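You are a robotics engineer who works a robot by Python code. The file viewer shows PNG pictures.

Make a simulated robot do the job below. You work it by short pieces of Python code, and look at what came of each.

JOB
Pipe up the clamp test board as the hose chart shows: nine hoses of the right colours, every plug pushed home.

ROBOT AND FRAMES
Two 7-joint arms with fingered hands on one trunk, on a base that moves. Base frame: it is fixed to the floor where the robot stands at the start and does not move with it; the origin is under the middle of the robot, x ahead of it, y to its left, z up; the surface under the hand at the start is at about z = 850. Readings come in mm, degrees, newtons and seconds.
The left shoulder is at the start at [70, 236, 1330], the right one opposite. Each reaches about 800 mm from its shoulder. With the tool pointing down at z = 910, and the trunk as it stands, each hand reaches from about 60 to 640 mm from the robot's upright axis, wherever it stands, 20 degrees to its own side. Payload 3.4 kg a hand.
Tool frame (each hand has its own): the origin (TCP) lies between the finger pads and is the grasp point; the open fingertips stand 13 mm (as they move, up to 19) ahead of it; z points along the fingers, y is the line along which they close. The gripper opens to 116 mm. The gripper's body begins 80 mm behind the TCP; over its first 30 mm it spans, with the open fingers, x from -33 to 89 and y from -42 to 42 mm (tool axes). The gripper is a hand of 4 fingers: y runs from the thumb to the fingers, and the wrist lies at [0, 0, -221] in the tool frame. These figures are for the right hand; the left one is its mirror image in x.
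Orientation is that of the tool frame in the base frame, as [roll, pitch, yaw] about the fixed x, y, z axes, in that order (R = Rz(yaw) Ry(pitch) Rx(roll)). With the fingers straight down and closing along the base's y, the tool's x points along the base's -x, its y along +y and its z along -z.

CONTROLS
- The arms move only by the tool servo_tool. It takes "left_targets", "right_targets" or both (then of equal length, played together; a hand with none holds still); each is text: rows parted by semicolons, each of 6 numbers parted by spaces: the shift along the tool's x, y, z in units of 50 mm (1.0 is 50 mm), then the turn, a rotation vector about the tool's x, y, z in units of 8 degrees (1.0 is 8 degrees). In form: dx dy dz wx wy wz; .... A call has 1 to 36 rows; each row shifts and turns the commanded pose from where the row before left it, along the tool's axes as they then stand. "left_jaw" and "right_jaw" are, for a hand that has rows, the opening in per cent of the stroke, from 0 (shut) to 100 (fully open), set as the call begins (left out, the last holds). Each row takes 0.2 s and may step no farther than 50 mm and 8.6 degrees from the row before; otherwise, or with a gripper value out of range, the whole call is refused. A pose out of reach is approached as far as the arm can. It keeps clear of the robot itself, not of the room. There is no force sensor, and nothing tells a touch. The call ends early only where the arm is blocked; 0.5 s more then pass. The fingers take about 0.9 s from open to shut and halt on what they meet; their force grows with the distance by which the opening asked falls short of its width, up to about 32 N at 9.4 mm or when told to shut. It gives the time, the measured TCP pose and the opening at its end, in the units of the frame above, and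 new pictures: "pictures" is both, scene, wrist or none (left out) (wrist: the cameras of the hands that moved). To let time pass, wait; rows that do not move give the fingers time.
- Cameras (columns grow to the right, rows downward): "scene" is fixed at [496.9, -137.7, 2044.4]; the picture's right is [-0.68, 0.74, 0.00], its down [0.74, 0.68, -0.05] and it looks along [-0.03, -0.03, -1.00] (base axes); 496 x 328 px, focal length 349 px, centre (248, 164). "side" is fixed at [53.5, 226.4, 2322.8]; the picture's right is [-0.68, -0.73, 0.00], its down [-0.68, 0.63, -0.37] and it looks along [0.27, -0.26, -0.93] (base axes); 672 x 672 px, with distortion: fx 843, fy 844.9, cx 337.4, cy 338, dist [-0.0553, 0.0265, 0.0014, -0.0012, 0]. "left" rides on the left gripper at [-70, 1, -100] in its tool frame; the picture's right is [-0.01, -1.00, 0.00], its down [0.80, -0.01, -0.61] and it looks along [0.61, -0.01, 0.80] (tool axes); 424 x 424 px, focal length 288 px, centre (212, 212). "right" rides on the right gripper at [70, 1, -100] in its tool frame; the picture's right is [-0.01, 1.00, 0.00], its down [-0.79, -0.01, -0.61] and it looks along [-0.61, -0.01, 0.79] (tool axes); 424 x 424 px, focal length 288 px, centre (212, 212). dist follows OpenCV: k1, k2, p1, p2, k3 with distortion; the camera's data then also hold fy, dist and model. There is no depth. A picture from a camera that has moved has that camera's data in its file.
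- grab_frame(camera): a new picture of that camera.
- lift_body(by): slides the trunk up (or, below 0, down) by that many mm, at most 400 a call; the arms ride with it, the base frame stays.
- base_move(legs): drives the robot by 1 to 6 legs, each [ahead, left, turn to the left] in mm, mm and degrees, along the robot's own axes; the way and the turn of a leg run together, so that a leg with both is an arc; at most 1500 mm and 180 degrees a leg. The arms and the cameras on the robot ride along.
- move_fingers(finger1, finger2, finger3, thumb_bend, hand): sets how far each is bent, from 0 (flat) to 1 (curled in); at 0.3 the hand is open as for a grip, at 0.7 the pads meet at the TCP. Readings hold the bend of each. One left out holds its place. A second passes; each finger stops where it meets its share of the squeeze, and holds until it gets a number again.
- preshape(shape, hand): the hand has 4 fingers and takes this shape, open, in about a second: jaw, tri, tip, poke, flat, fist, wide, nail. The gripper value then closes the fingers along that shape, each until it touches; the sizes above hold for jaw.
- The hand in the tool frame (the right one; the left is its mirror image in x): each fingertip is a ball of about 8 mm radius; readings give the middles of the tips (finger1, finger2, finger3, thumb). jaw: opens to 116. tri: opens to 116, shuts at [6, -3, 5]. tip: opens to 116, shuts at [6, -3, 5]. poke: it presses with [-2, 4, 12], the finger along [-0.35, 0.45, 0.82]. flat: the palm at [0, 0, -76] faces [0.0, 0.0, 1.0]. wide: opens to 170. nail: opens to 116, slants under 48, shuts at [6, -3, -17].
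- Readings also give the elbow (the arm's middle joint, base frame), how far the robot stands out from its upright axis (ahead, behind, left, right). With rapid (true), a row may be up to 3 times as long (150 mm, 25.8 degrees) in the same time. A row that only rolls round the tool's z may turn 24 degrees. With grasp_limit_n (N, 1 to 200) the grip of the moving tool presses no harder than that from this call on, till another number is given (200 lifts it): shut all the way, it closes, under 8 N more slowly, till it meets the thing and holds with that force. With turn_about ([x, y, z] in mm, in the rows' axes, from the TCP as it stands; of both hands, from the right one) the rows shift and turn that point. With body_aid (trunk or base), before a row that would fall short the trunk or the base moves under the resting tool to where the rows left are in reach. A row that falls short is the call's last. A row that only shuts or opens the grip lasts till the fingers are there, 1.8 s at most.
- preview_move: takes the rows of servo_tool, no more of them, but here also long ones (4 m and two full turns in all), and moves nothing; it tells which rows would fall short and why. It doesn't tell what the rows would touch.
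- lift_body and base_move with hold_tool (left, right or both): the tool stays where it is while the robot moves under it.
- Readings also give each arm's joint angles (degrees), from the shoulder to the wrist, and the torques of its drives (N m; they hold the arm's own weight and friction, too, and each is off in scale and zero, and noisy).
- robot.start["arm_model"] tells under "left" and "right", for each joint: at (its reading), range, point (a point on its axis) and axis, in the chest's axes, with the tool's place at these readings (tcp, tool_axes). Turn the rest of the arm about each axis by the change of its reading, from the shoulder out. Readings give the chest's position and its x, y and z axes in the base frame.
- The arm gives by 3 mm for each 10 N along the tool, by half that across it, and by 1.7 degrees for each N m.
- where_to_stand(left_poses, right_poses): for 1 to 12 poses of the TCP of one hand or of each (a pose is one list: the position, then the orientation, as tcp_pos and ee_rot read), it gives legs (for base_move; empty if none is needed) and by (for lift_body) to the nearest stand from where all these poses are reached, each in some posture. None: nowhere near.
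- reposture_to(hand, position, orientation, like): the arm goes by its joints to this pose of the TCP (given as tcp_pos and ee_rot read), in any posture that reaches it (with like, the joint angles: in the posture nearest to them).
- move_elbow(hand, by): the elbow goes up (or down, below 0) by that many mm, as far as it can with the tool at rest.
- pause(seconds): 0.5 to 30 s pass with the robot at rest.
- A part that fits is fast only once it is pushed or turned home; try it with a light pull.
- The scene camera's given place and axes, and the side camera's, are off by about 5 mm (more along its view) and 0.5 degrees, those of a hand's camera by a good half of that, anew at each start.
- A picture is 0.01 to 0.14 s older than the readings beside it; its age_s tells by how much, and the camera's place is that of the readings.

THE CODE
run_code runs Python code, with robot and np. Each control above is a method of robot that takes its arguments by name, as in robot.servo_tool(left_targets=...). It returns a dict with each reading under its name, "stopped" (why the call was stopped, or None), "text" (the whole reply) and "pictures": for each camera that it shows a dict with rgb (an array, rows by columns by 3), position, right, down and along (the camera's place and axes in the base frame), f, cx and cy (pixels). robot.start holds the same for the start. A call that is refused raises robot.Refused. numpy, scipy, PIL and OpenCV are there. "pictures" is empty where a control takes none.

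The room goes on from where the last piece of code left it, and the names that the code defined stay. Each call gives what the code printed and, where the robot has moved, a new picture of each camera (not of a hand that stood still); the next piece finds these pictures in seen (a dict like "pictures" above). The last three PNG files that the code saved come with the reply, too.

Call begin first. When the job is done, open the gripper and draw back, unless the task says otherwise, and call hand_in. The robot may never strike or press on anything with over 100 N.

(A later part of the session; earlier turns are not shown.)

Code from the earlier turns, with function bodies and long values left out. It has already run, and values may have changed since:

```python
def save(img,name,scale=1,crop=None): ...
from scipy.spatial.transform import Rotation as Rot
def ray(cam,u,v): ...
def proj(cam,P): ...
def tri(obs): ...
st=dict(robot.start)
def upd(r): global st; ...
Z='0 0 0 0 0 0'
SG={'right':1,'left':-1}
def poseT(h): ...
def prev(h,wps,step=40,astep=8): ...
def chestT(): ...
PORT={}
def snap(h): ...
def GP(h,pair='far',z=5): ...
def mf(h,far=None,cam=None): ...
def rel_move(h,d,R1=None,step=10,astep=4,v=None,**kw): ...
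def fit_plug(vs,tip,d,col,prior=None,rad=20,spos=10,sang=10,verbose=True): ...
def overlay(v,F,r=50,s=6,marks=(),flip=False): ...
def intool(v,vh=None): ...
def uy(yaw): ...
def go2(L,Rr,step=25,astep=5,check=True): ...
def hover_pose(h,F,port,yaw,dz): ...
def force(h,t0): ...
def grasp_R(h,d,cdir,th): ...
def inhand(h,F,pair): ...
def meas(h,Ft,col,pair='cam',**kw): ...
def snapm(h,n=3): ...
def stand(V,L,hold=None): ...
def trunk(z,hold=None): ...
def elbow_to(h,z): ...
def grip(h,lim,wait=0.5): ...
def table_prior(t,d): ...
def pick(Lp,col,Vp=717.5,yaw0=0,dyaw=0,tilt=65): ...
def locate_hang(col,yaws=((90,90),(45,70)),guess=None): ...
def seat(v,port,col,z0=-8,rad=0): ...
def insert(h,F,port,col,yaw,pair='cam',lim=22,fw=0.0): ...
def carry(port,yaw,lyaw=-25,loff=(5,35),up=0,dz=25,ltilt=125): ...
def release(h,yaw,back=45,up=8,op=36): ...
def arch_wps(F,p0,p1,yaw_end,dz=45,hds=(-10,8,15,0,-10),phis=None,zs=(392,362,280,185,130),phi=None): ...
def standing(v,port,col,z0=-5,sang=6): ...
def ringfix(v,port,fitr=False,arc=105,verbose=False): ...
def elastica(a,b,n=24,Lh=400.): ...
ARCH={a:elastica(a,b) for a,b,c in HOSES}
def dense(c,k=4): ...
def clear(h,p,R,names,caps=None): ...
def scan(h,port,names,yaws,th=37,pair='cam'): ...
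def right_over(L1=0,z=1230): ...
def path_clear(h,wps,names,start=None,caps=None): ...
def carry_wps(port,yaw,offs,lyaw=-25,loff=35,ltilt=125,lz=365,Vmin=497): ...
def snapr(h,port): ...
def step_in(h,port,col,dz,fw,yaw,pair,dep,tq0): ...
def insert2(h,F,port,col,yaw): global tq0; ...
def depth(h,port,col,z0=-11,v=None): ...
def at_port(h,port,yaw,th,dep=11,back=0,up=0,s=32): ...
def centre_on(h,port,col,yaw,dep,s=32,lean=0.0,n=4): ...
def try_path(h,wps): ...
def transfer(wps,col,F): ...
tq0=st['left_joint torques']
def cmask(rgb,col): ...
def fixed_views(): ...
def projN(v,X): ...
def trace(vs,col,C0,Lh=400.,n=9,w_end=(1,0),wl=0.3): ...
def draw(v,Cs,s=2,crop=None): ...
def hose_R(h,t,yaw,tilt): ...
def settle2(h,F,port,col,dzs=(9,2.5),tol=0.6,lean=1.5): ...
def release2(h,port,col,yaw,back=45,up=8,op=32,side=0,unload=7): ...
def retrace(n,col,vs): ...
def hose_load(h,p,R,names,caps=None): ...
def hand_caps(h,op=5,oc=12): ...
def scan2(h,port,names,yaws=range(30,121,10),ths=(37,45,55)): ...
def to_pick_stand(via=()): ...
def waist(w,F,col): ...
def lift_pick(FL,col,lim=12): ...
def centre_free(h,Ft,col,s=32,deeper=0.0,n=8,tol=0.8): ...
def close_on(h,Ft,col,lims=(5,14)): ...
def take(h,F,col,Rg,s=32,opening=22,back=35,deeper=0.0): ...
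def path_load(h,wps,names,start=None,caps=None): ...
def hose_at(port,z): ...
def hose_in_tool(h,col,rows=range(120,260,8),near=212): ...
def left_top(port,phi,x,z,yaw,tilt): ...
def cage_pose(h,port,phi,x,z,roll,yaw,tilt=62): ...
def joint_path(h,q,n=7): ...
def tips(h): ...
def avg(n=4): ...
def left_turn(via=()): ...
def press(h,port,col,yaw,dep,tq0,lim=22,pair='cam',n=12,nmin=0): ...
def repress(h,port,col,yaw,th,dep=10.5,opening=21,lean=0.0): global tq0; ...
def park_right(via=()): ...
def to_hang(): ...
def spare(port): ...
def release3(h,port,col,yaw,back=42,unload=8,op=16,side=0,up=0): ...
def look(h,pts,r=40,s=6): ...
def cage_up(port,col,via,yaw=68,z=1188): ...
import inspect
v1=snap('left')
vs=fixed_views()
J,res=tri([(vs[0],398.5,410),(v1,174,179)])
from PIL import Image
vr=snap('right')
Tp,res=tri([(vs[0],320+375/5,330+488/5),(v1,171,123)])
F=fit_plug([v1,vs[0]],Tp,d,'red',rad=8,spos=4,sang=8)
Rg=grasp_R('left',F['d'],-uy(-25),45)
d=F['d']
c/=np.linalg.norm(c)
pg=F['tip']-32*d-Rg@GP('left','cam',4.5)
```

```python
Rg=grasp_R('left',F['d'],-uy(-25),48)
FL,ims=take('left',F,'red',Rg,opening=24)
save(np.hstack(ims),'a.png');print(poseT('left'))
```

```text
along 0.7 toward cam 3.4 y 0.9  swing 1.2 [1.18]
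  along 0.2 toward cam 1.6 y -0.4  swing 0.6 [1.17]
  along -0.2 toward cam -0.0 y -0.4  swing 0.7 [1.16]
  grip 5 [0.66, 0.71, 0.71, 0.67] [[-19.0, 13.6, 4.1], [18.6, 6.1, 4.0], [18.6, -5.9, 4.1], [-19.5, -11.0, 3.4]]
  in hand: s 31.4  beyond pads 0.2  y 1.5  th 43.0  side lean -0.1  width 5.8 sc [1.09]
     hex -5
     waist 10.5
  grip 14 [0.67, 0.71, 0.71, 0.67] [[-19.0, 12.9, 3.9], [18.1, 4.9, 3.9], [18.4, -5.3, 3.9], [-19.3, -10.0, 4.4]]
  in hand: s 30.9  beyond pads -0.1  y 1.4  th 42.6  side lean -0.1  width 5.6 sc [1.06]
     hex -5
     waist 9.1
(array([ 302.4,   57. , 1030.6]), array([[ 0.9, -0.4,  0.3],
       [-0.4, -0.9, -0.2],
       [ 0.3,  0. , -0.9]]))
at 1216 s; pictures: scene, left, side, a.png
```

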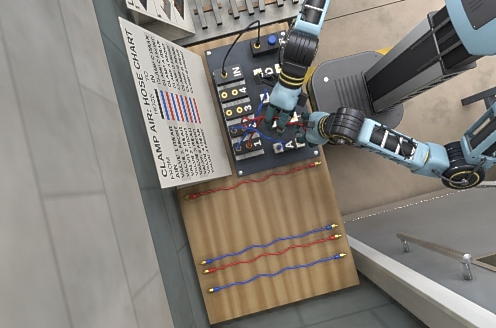

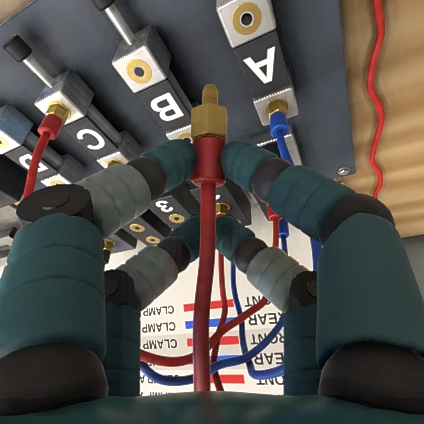

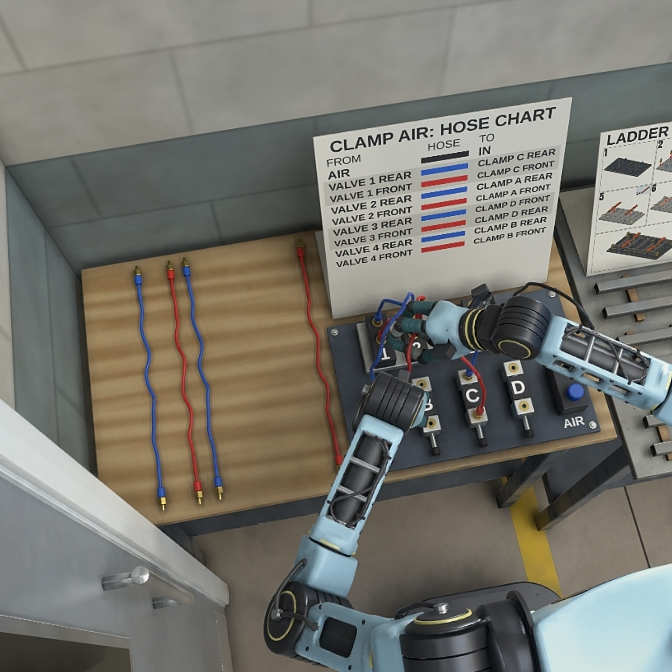

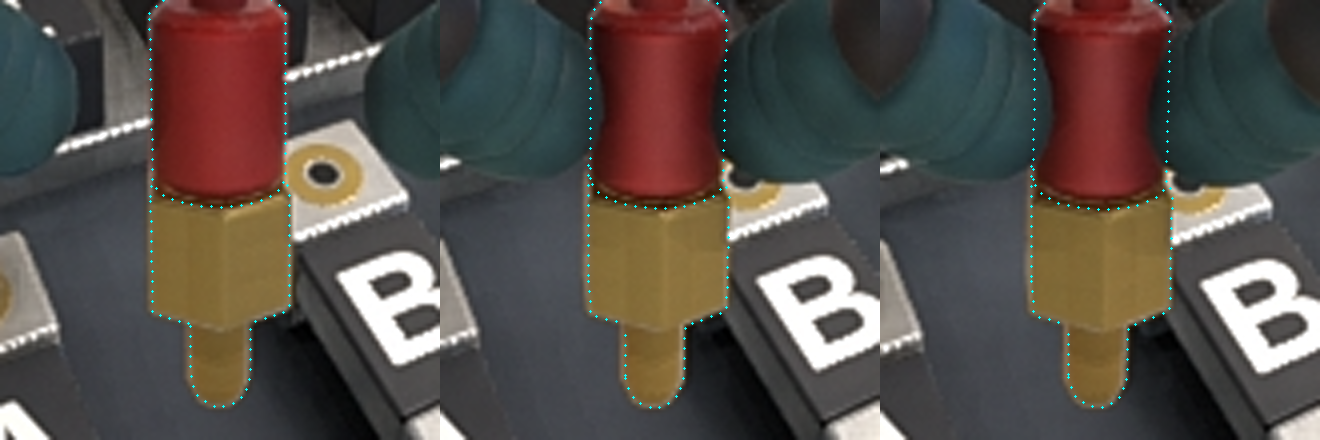

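```python
for k,C in ARCH.items():
    C=np.array(C);i=C[:,2].argmax();print(k,len(C),C[0],C[i],C[-1],np.linalg.norm(np.diff(C,axis=0),axis=1).sum())
print(np.array(ARCH['V2F'])[::max(1,len(ARCH['V2F'])//16)])
p,R=poseT('right');print('cage centre',p-18*R[:,2],'x',R[:,0])
print(hover_pose('left',FL,'AF',-25,22))
print(st['right_joints'] if 'right_joints' in st else [k for k in st])
```

```text
AIR 25 [ 354.2 -266.5  930.9] [ 413.1 -233.6 1096.3] [ 483.1 -194.5  941.2] 400.0
V1R 41 [496.3  50.1 940.7] [ 423.7  -17.5 1083.6] [371.7 -91.1 925.2] 398.5284401667036
V1F 41 [461.4  50.3 941.1] [ 379.2  -25.9 1084.2] [298.6 -91.9 925.2] 403.99886643593027
V2R 41 [497.2  -9.2 941. ] [ 414.9   58.7 1079.7] [369.1  78.7 925.3] 402.06243287338566
V2F 25 [462.4  -9.9 941.2] [ 372.2   37.7 1083.7] [296.   77.9 924.8] 400.0
V3F 25 [463.3 -69.8 941.1] [ 411.5 -130.7 1094.5] [ 372.9 -176.1  925.2] 400.00000000000006
V3R 25 [498.2 -69.5 941.2] [ 408.1 -118.4 1072.2] [ 299.8 -177.1  925. ] 400.0000000000001
V4R 25 [ 499.1 -129.4  941.2] [ 428.8  -62.  1086.4] [370.4  -6.1 925. ] 400.0000000000001
V4F 25 [ 464.1 -129.9  941.2] [ 388.5  -74.2 1078.4] [297.4  -7.1 925.1] 400.00000000000006
[[ 462.4   -9.9  941.2]
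 [ 462.2   -9.8  957.8]
 [ 461.4   -9.4  974.5]
 [ 459.6   -8.4  991. ]
 [ 456.5   -6.8 1007.3]
 [ 451.9   -4.4 1023.1]
 [ 445.5   -1.  1038.1]
 [ 437.1    3.4 1051.9]
 [ 426.8    8.9 1063.8]
 [ 414.8   15.2 1073.4]
 [ 401.3   22.3 1080.2]
 [ 386.9   29.9 1083.7]
 [ 372.2   37.7 1083.7]
 [ 357.8   45.3 1080.2]
 [ 344.3   52.4 1073.5]
 [ 332.2   58.8 1063.9]
 [ 321.9   64.2 1052. ]
 [ 313.5   68.6 1038.3]
 [ 307.    72.1 1023.3]
 [ 302.3   74.6 1007.5]
 [ 299.1   76.2  991.3]
 [ 297.2   77.2  974.7]
 [ 296.3   77.7  958.1]
 [ 296.    77.9  941.4]
 [ 296.    77.9  924.8]]
cage centre [ 381.7   32.  1130.5] x [ 0.7 -0.6 -0.2]
(array([307. ,  74.4, 963.2]), array([[ 0.7, -0.4,  0.6],
       [-0.3, -0.9, -0.3],
       [ 0.7,  0. , -0.7]]))
['stopped', 'text', 'clock', 'left_tcp_pos', 'left_ee_rot', 'left_width', 'left_shape', 'left_bend', 'left_fingertips', 'left_joint angles', 'left_joint torques', 'left_elbow', 'right_tcp_pos', 'right_ee_rot', 'right_width', 'right_shape', 'right_bend', 'right_fingertips', 'right_joint angles', 'right_joint torques', 'right_elbow', 'trunk travel left (down, up)', 'robot x, y, heading', 'stands out', 'chest position', 'chest axes', 'pictures', 'arm_model', 'stopped in leg 1', "right joints allow a turn about the tool's z of", "left joints allow a turn about the tool's z of", 'right hand out of reach, approached as far as the arm can']
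at 1216 s; pictures: none, as the robot has not moved
```

```python
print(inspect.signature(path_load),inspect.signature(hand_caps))
pr,Rr=poseT('right');pl,Rl=hover_pose('left',FL,'AF',-25,35)
print(path_load('right',[(pr+[0,0,-20],Rr)],['V1R','V1F','V2R'],caps=hand_caps('right',0,0)))
print(path_load('left',[(pl,Rl)],['V1R','V1F','V2R']))
```

```text
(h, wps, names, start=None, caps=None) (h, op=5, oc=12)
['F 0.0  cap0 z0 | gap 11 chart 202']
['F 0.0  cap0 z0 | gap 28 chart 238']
at 1216 s; pictures: none, as the robot has not moved
```

```python
go2([(pl,Rl)],[(pr+[0,0,-18],Rr)],step=10,astep=4)
w,FL=meas('left',FL,'red',sang=4);save(overlay(intool(w),FL,55,5,flip=True),'a.png')
```

```text
in hand: s 31.8  beyond pads 1.4  y 0.7  th 46.1  side lean -1.4  width 5.6 sc [1.08]
     hex -9
at 1218 s; pictures: scene, right, left, side, a.png
```

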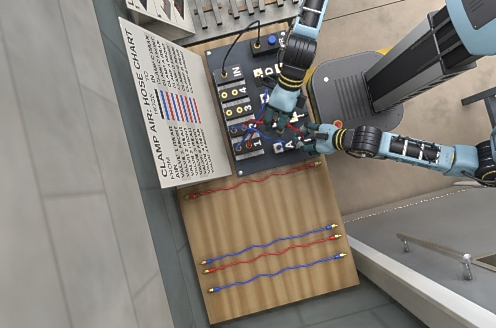

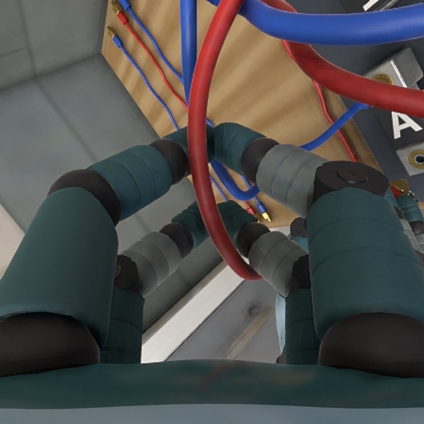

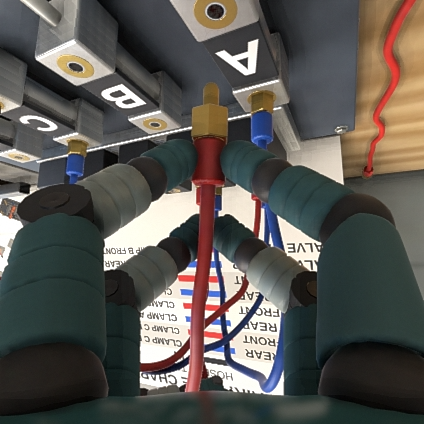

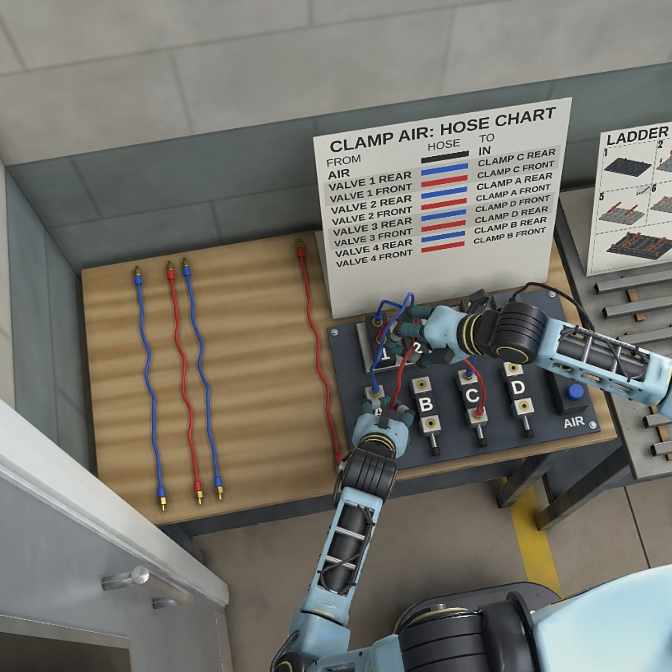

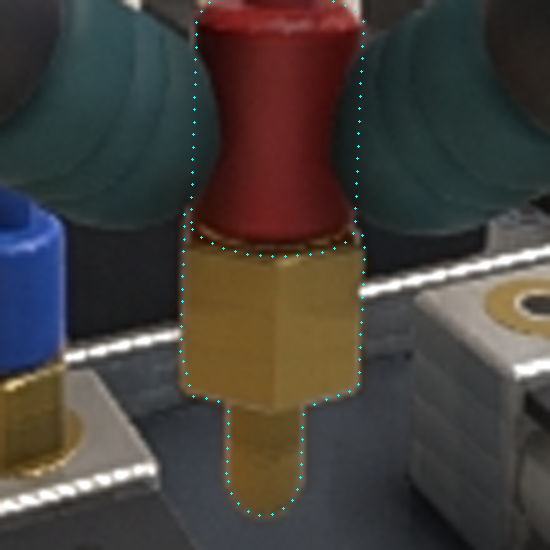

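```python
pr,Rr=poseT('right');go2([hover_pose('left',FL,'AF',-25,16)],[(pr+[0,0,-8],Rr)],step=8,astep=4)
dep,ims=insert2('left',FL,'AF','red',-25);save(np.hstack(ims),'a.png')
```

```text
ring [0.2 0. ] [0.46]  tip-port [-3.2  0.3  9.4] lean [-3.5 -1. ] tool [-42.1   0.6  21.9] th 59.5 w 2.0
Traceback (most recent call last):
  File "code189", line 2, in <module>
    dep,ims=insert2('left',FL,'AF','red',-25);save(np.hstack(ims),'a.png')
            ~~~~~~~^^^^^^^^^^^^^^^^^^^^^^^^^^
  File "code108", line 29, in insert2
    v,F=settle2(h,F,port,col);inhand(h,F,'cam');ims=[overlay(intool(v),F,55,4,[proj(v,PORT[port])],flip=True)]
        ~~~~~~~^^^^^^^^^^^^^^
  File "code133", line 11, in settle2
    assert F['sc'][0]>0.5,'plug lost'
           ^^^^^^^^^^^^^^
AssertionError: plug lost
at 1225 s; pictures: scene, right, left, side
```

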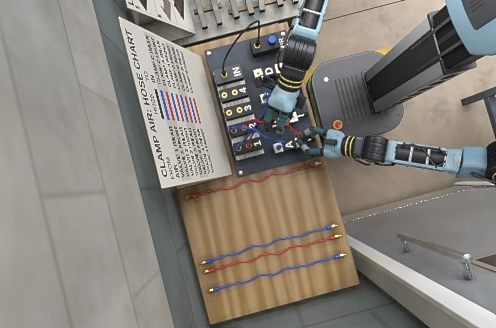

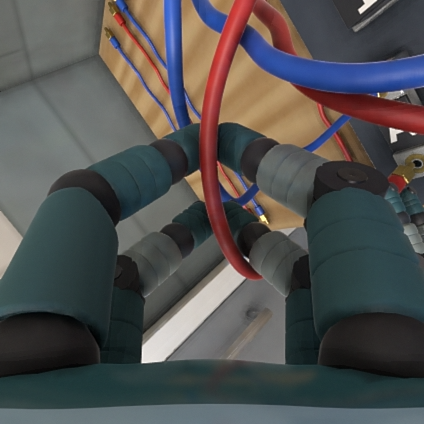

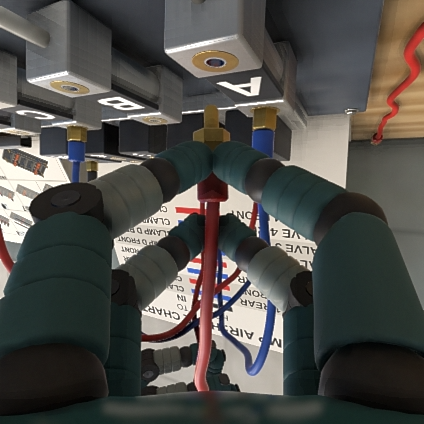

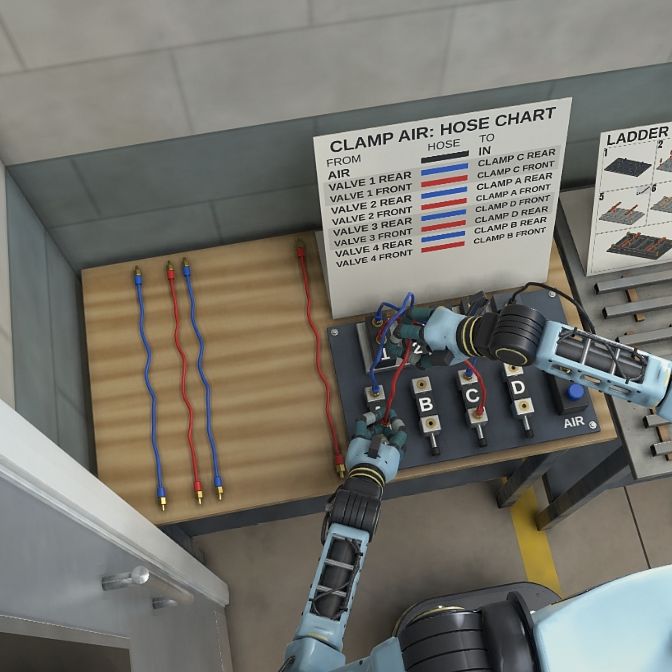

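```python
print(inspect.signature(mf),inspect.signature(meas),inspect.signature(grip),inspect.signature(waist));print(poseT('left'))
rel_move('left',[0,0,14],step=7)
r=mf('left',cam=0.6);print(st['left_bend'],st['left_fingertips'])
v=snap('left');vr=snap('right');Image.fromarray(v['rgb']).resize((848,848),Image.BICUBIC).save('a.png');Image.fromarray(vr['rgb']).resize((848,848),Image.BICUBIC).save('b.png')
```

```text
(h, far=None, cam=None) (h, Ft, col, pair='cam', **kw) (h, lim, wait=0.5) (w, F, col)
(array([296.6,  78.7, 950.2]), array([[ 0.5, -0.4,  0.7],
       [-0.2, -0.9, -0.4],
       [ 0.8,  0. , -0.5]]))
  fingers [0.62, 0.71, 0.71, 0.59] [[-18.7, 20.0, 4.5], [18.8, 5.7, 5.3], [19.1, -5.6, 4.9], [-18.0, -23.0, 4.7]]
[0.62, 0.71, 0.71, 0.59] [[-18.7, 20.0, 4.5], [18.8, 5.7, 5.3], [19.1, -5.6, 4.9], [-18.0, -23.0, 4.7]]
at 1227 s; pictures: scene, left, side, a.png, b.png
```

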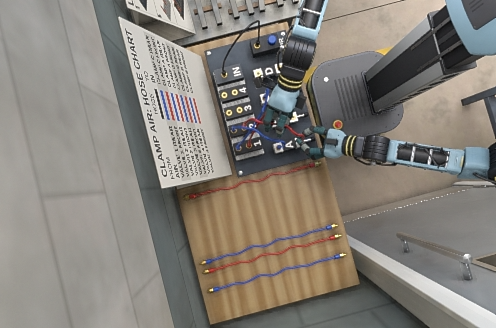

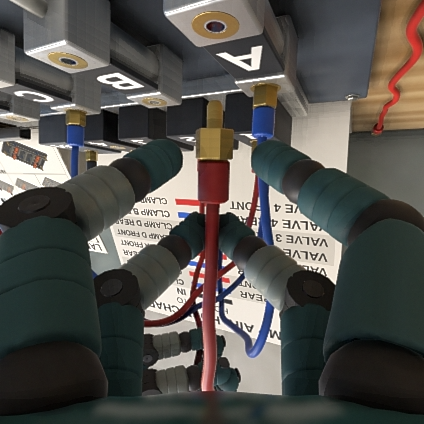

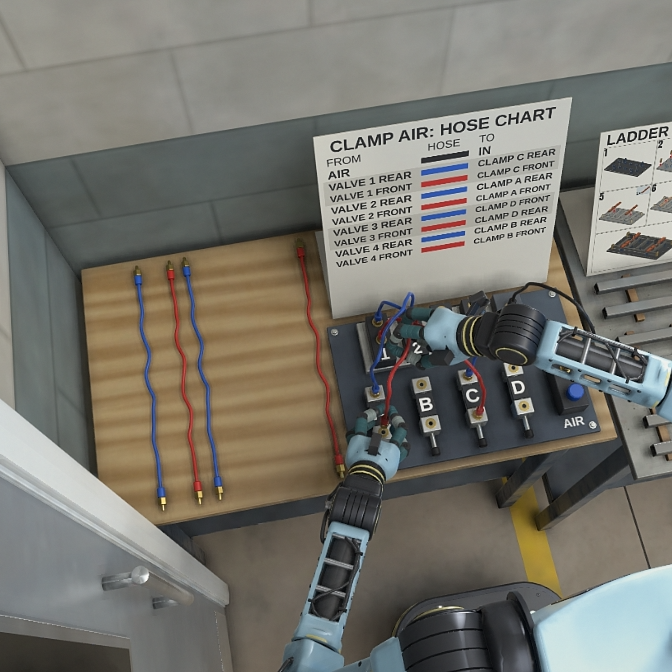

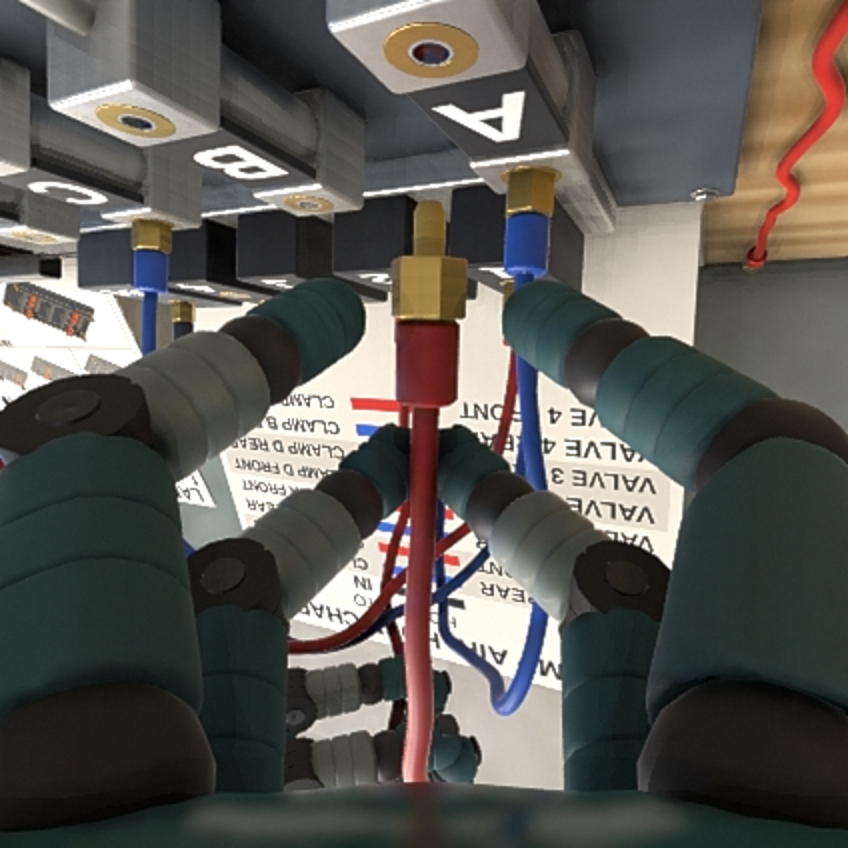

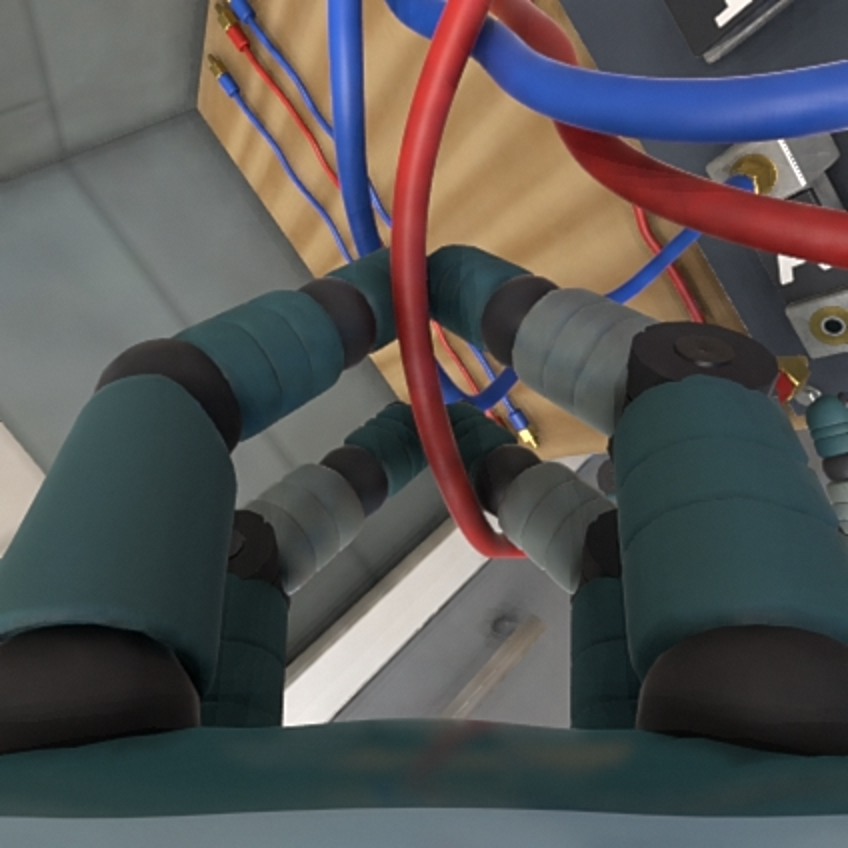

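```python
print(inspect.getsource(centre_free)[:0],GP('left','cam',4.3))
vt=intool(v)
# initial guess from size
o,dr=ray(vt,214,144);X=o+dr*(15.0*288/36.5)/ (dr@vt['along']);print(X)
d0=np.array([-np.sin(np.radians(62)),0,np.cos(np.radians(62))])
Ft=fit_plug([vt],X+18*d0,d0,'red',rad=10,spos=8,sang=15);inhand('left',Ft,'cam');print(Ft['sc'],'world',v['p']+v['R']@Ft['tip'],v['R']@Ft['d'])
save(overlay(vt,Ft,70,5,flip=True),'a.png');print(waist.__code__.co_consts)
```

```text
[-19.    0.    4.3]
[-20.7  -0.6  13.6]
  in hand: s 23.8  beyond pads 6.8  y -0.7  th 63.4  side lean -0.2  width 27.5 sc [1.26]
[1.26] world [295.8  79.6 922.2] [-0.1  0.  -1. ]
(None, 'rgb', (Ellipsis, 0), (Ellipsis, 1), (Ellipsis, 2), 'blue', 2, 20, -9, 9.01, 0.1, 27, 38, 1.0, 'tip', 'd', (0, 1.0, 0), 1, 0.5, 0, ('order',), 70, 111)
at 1227 s; pictures: a.png
```

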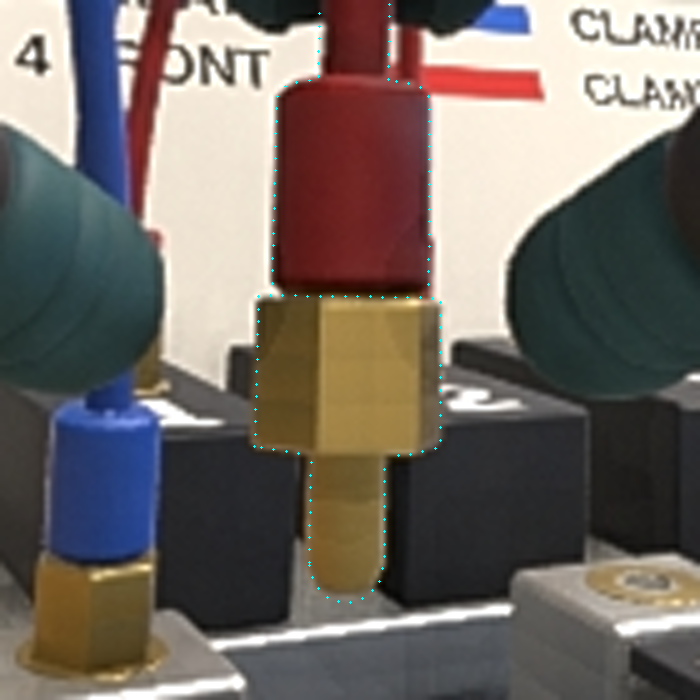

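```python
F=dict(tip=v['p']+v['R']@Ft['tip'],d=v['R']@Ft['d'])
Rg=grasp_R('left',F['d'],-uy(-25),48)
FL,ims=take('left',F,'red',Rg,opening=22,back=10,deeper=1.3)
save(np.hstack(ims),'a.png');print(poseT('left'))
```

```text
along -0.6 toward cam -10.4 y 1.3  swing 1.4 [1.23]
  along -0.6 toward cam -11.0 y 1.5  swing 0.1 [1.22]
  along 0.7 toward cam -3.6 y -0.1  swing 0.9 [1.24]
  along 0.8 toward cam -0.6 y -0.2  swing 0.6 [1.24]
  grip 5 [0.67, 0.71, 0.71, 0.67] [[-18.7, 13.6, 4.4], [19.1, 5.1, 3.7], [19.3, -6.4, 4.2], [-17.7, -12.2, 4.1]]
  in hand: s 33.1  beyond pads -3.1  y -0.1  th 57.7  side lean -1.5  width 5.5 sc [1.23]
     hex -29
     waist 12.8
  grip 14 [0.67, 0.72, 0.71, 0.67] [[-19.2, 11.6, 3.8], [19.1, 5.1, 3.7], [18.8, -5.5, 4.0], [-17.9, -10.8, 4.6]]
  in hand: s 32.2  beyond pads -4.5  y -0.0  th 57.8  side lean -1.2  width 5.3 sc [1.2]
     hex -29
     waist 12.2
(array([303.9,  76.9, 966.2]), array([[ 0.7, -0.4,  0.6],
       [-0.3, -0.9, -0.3],
       [ 0.7,  0. , -0.7]]))
at 1241 s; pictures: scene, left, side, a.png
```

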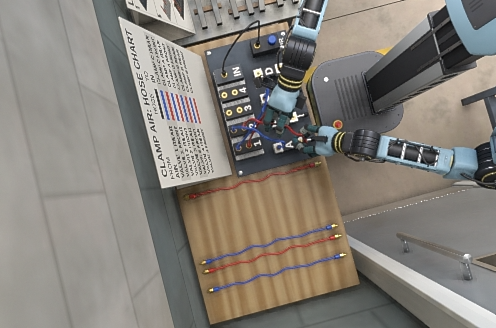

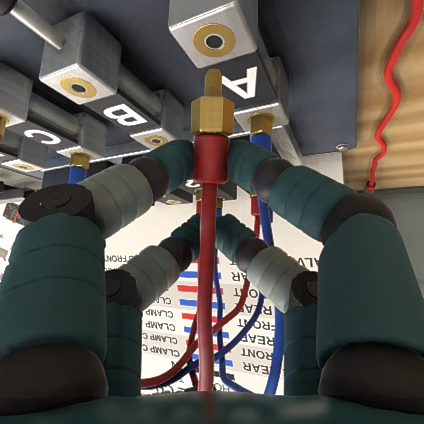

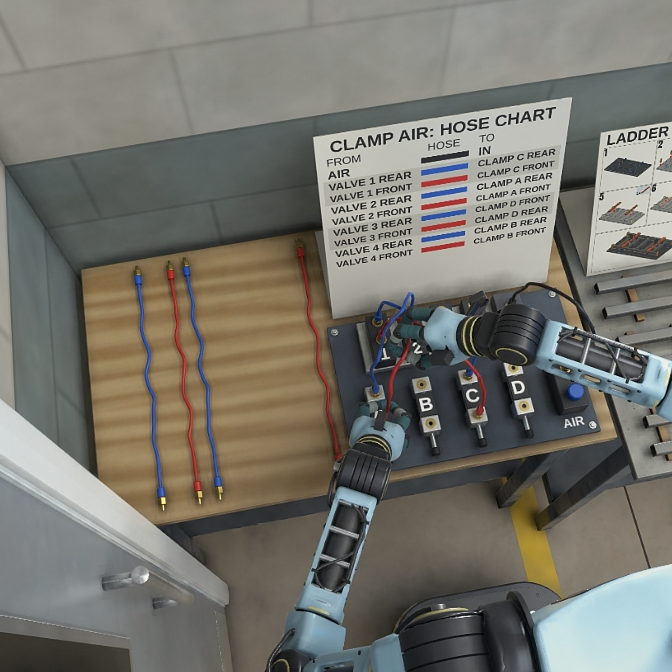

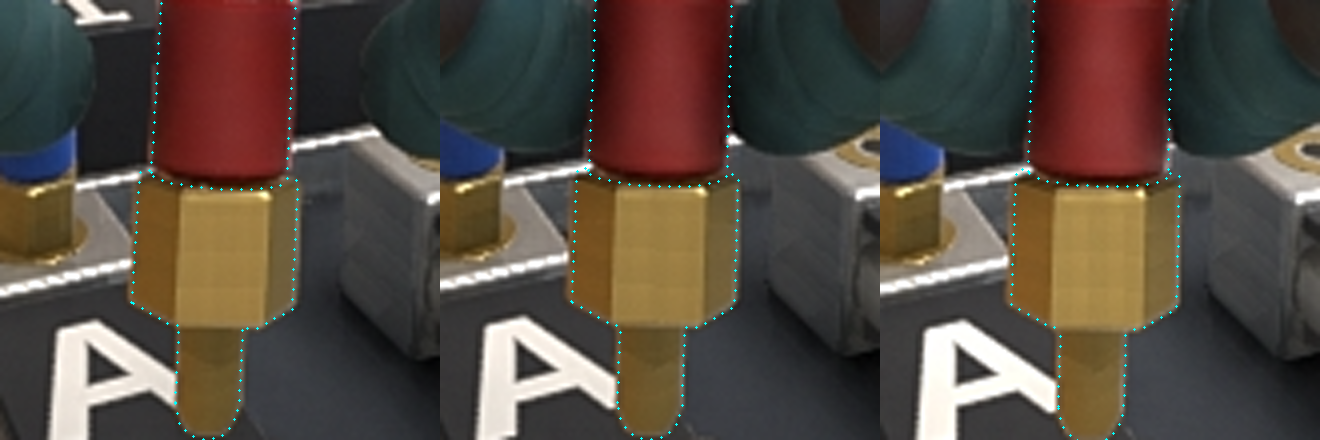

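```python
w,F2=meas('left',FL,'red',sang=3);print(waist(w,F2,'red'),st['left_fingertips'])
```

```text
  in hand: s 33.0  beyond pads -3.5  y 0.0  th 63.8  side lean -1.2  width 5.3 sc [1.19]
     hex -27
12.3 [[-19.2, 11.6, 3.8], [19.1, 5.1, 3.7], [18.8, -5.5, 4.0], [-17.9, -10.8, 4.6]]
at 1241 s; pictures: none, as the robot has not moved
```

```python
for k in range(3):
    w,F2=meas('left',F2,'red',sang=12)
print(w['p']+w['R']@F2['tip'],w['R']@F2['d'])
vr=snap('right');Fw=dict(tip=w['p']+w['R']@F2['tip'],d=w['R']@F2['d'])
save(np.hstack([overlay(intool(w),F2,70,5,flip=True),overlay(vr,Fw,35,10)]),'a.png');print(proj(vr,Fw['tip']))
```

```text
in hand: s 33.0  beyond pads -3.3  y 0.0  th 64.4  side lean -1.2  width 5.3 sc [1.2]
     hex -27
  in hand: s 33.1  beyond pads -3.3  y 0.0  th 64.8  side lean -1.2  width 5.3 sc [1.21]
     hex -28
  in hand: s 33.0  beyond pads -3.2  y 0.0  th 64.6  side lean -1.2  width 5.3 sc [1.21]
     hex -28
[279.1  86.8 921.7] [-0.4  0.2 -0.9]
Traceback (most recent call last):
  File "code194", line 5, in <module>
    save(np.hstack([overlay(intool(w),F2,70,5,flip=True),overlay(vr,Fw,35,10)]),'a.png');print(proj(vr,Fw['tip']))
                                                         ~~~~~~~^^^^^^^^^^^^^
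KeyError: 'phi'
at 1241 s; pictures: none, as the robot has not moved
```

```python
FL=F2;pr,Rr=poseT('right');pl,Rl=hover_pose('left',FL,'AF',-25,14);print(pl,Rl)
Rm=Rot.from_rotvec(Rot.from_matrix(Rl@poseT('left')[1].T).as_rotvec()*0.7).as_matrix()@poseT('left')[1];pm=PORT['AF']+[0,0,14]-Rm@FL['tip']
go2([(pm,Rm)],[(pr+[-6,3,-3],Rr)],step=8,astep=5)
w,FL=meas('left',FL,'red',sang=10);print(waist(w,FL,'red'),w['p']+w['R']@FL['tip']-PORT['AF'],w['R']@FL['d']);save(overlay(intool(w),FL,70,5,flip=True),'a.png')
```

```text
[303.2  75.7 959.9] [[ 0.4 -0.4  0.8]
 [-0.2 -0.9 -0.4]
 [ 0.9  0.  -0.4]]
  in hand: s 32.1  beyond pads -4.4  y -0.2  th 57.4  side lean -1.9  width 5.4 sc [1.24]
     hex -26
12.4 [ 2.  -2.2 13.7] [ 0.  0. -1.]
at 1243 s; pictures: scene, right, left, side, a.png
```

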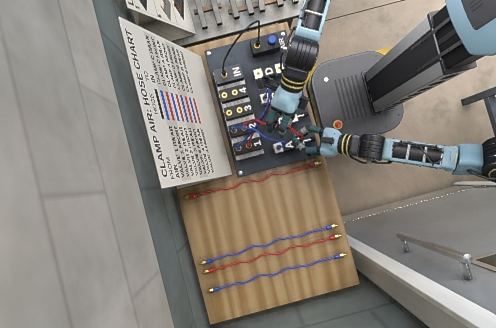

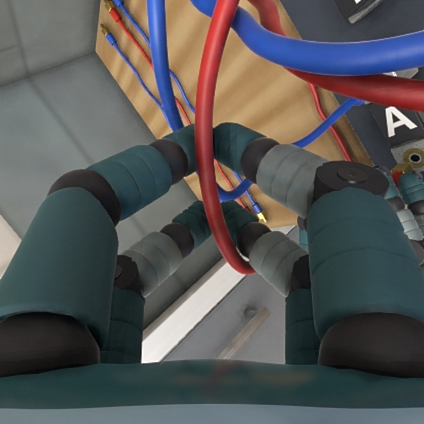

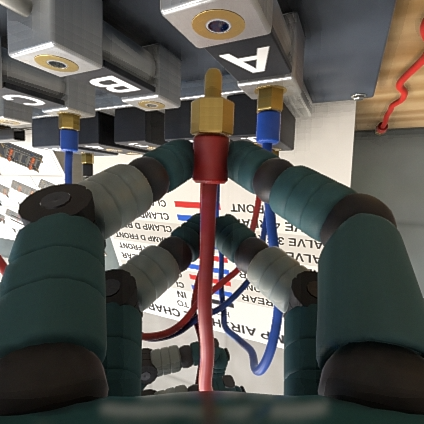

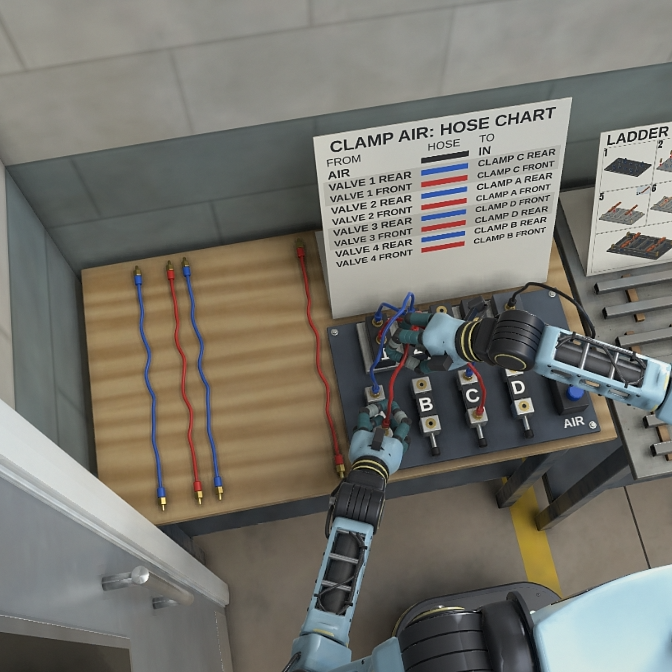

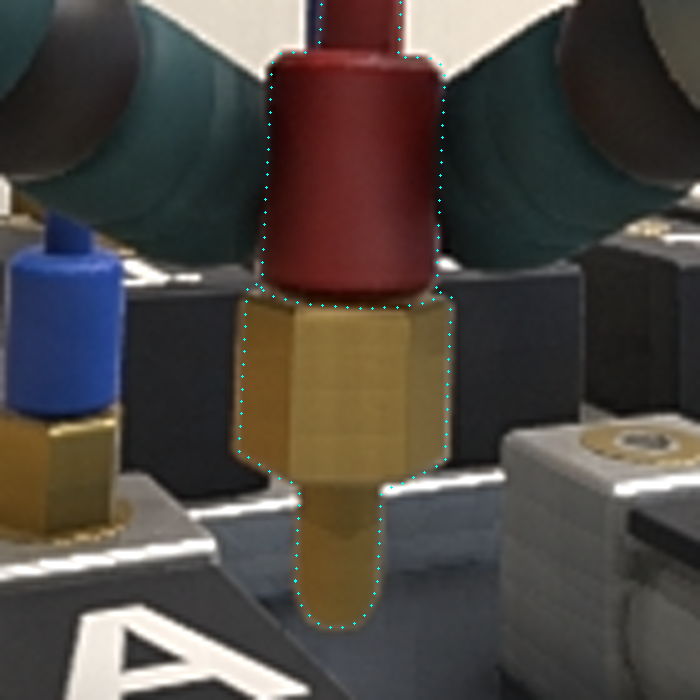

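```python
dep,ims=insert2('left',FL,'AF','red',-25);save(np.hstack(ims),'a.png')
```

```text
ring [-0.6  0.2] [1.23]  tip-port [-0.   0.2  9.1] lean [-2.8  1.4] tool [-48.5  -0.1  17. ] th 60.6 w 5.4
  ring [ 1.9 -0.6] [1.27]  tip-port [-2.7  1.3  3.6] lean [-1.5  0.9] tool [-48.6  -0.2  16.2] th 62.5 w 5.4
  ring [ 2.2 -1.5] [1.3]  tip-port [-0.5  0.3  2.3] lean [ 0.2 -0.1] tool [-48.7  -0.2  15.8] th 62.1 w 5.4
  in hand: s 32.1  beyond pads -3.9  y -0.2  th 62.1  side lean -1.6  width 5.4 sc [1.3]
  depth 0.6 F [-2.4  1.4  2.8] gap 22.4   in hand: s 32.0  beyond pads -5.3  y -0.6  th 63.3  side lean -2.0  width 5.4 sc []
  depth 1.9 F [ 1.  -0.5  3.1] gap 21.6   in hand: s 30.9  beyond pads -4.2  y -0.7  th 62.9  side lean -2.5  width 5.6 sc []
  depth 3.6 F [-0.7  0.7  6.9] gap 21.2   in hand: s 30.7  beyond pads -5.7  y -0.4  th 63.6  side lean -2.5  width 6.2 sc []
  depth 4.8 F [ 1.  -0.4  7.2] gap 21.2   in hand: s 30.5  beyond pads -4.6  y -0.8  th 63.4  side lean -3.2  width 6.1 sc []
  depth 5.6 F [-1.   1.  11.8] gap 19.7 NORING  in hand: s 30.4  beyond pads -5.5  y -0.5  th 63.7  side lean -2.8  width 6.1 sc []
  depth 6.7 F [-0.5  0.9 14.9] gap 19.7 NORING  in hand: s 29.9  beyond pads -6.4  y -0.1  th 64.3  side lean -2.4  width 6.2 sc []
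at 1250 s; pictures: scene, left, side, a.png
```

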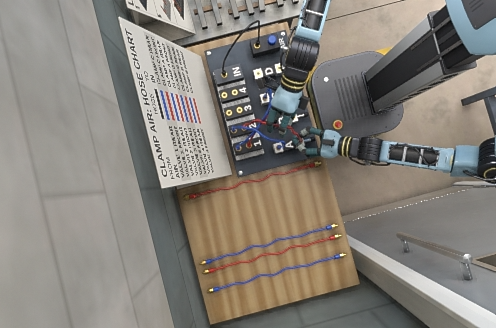

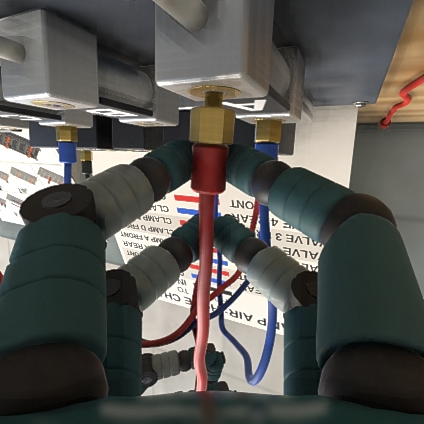

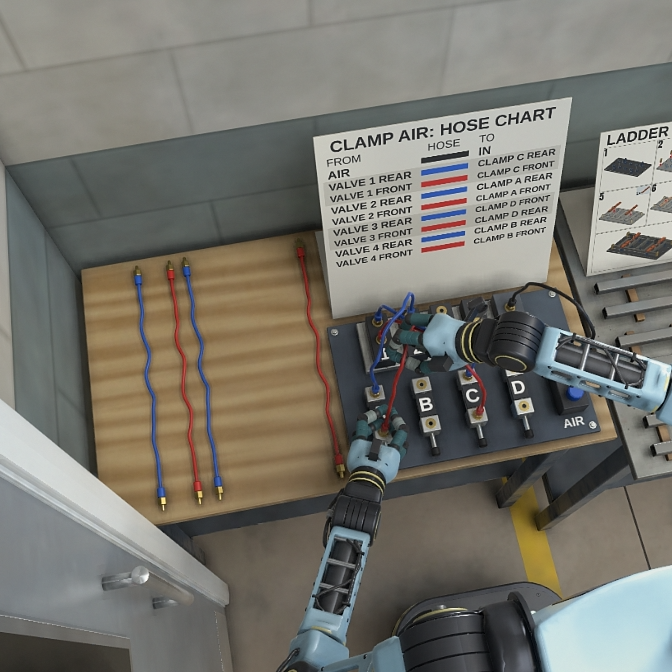

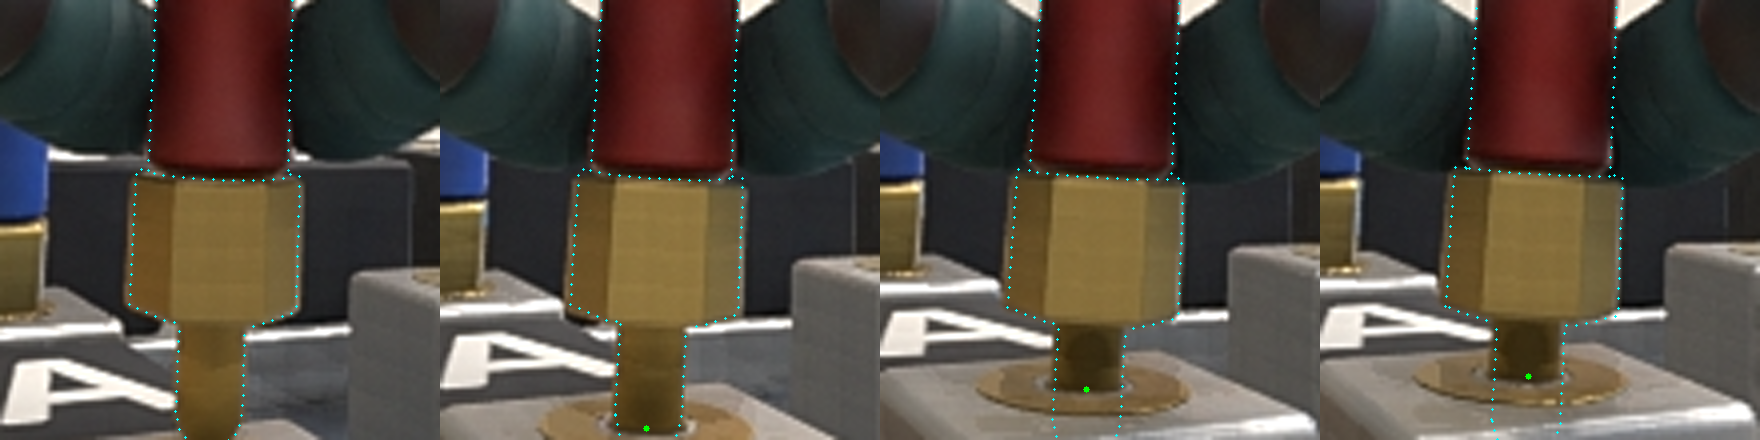

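```python
rel_move('left',[0,0,5],step=3)
upd(robot.servo_tool(left_targets=Z,left_jaw=22,grasp_limit_n=200))
d,w,Fs=depth('left','AF','red',z0=-6.5);print(d)
dep,ims=repress('left','AF','red',-25,48,dep=d);save(np.hstack(ims),'a.png')
```

```text
(no ring)
5.492897842802336
  centre: fwd 3.3 left 1.4 up 0.9 dep 4.6 [-0.9  1.5]
  centre: fwd 1.9 left 0.4 up -1.0 dep 4.3 [1.4 0.1]
  centre: fwd 1.0 left 0.0 up -0.3 dep 4.6 [ 0.7 -0. ]
  centre: fwd 1.0 left -0.3 up 0.4 dep 4.3 [ 1.5 -0.6]
  grip 5 [0.66, 0.71, 0.71, 0.67] [[-18.6, 13.7, 4.9], [19.6, 6.8, 3.5], [18.8, -7.0, 3.6], [-19.1, -10.4, 3.5]]
  grip 14 [0.67, 0.71, 0.71, 0.68] [[-18.3, 12.9, 4.4], [18.4, 5.1, 3.6], [19.3, -6.1, 2.5], [-18.9, -10.5, 4.7]]
  depth 4.2 F [ 6.  -1.6 -5.3] gap 23.4   in hand: s 31.3  beyond pads 1.3  y 0.7  th 48.8  side lean -0.5  width 4.6 sc []
  depth 3.7 F [-0.1  1.6  0.3] gap 20.4   in hand: s 30.6  beyond pads 1.0  y 0.6  th 48.7  side lean -1.0  width 5.5 sc []
  depth 5.2 F [0.8 1.9 7.4] gap 21.1   in hand: s 29.6  beyond pads -1.8  y 0.4  th 48.9  side lean -1.6  width 5.4 sc []
  depth 5.3 F [ 1.9 -0.3 11.5] gap 22.3   in hand: s 31.1  beyond pads 0.6  y 0.2  th 48.4  side lean -1.8  width 5.8 sc []
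  depth 5.7 F [ 4.2 -1.  12.5] gap 22.3   in hand: s 31.1  beyond pads 0.6  y 0.2  th 48.5  side lean -1.9  width 5.8 sc []
  depth 6.4 F [-0.9  1.6 18.6] gap 22.3   in hand: s 30.2  beyond pads -0.2  y 0.3  th 48.4  side lean -2.0  width 6.3 sc []
  depth 7.3 F [-0.6  1.5 20.6] gap 21.3   in hand: s 29.1  beyond pads 1.4  y 0.3  th 48.2  side lean -2.1  width 6.2 sc []
  depth 7.7 F [-1.3  3.5 24.2] gap 21.3   in hand: s 29.1  beyond pads 1.2  y 0.2  th 48.2  side lean -2.3  width 6.6 sc []
at 1265 s; pictures: scene, left, side, a.png
```

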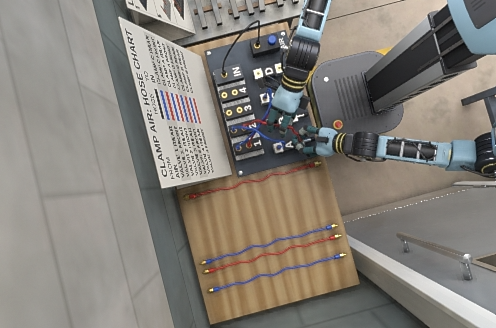

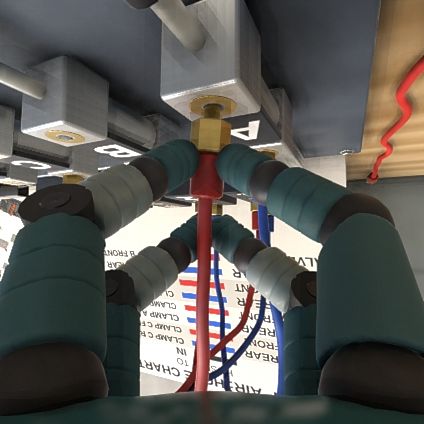

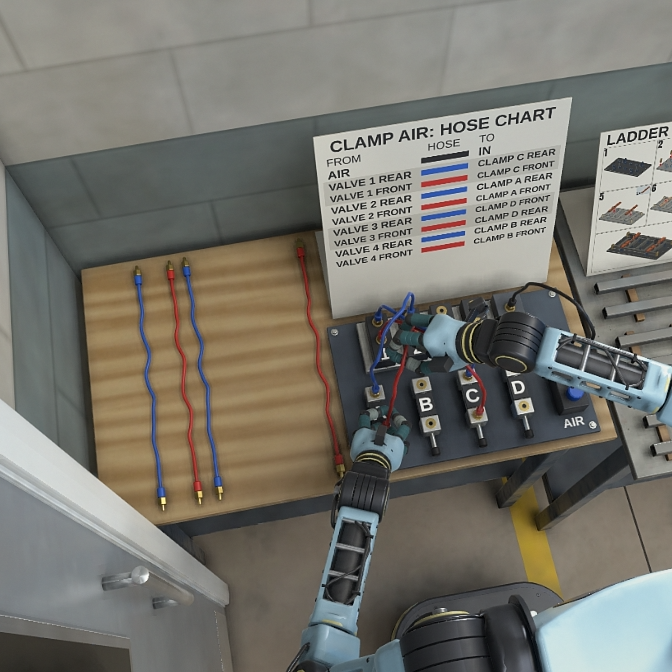

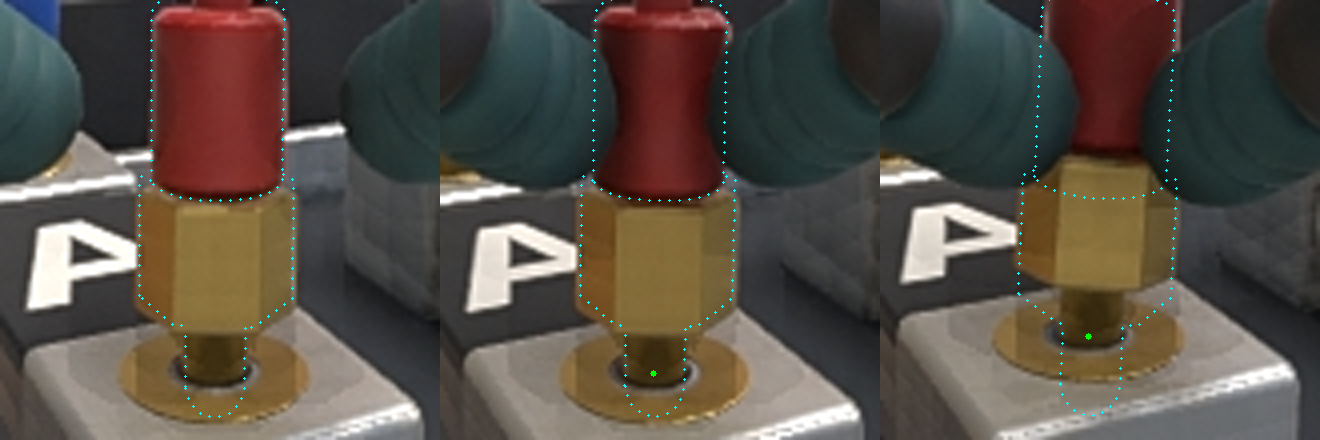

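```python
rel_move('left',[0,0,11],step=4);print(force('left',tq0))
upd(robot.servo_tool(left_targets=Z,left_jaw=22,grasp_limit_n=200))
v=snapr('left','AF');print(v['ring'])
Fw=fit_plug([v],PORT['AF']+[0,0,-4],[0,0,-1],'red',lambda t,d: np.r_[(t-PORT['AF'])[:2]/0.7],rad=3,spos=5,sang=15,nostem=True);print(Fw['tip']-PORT['AF'],Fw['d'],Fw['sc'])
vr=snap('right');print(proj(vr,PORT['AF']))
save(np.hstack([overlay(v,Fw,50,7,[proj(v,PORT['AF'])],flip=True),overlay(vr,Fw,35,10)]),'a.png')
```

```text
[ 2.9 -0.7  2. ]
[ 2.5 -0.7]
[-0.3  0.3 -4. ] [-0.  0. -1.] [1.14]
[415.  159.4]
at 1269 s; pictures: scene, left, side, a.png
```

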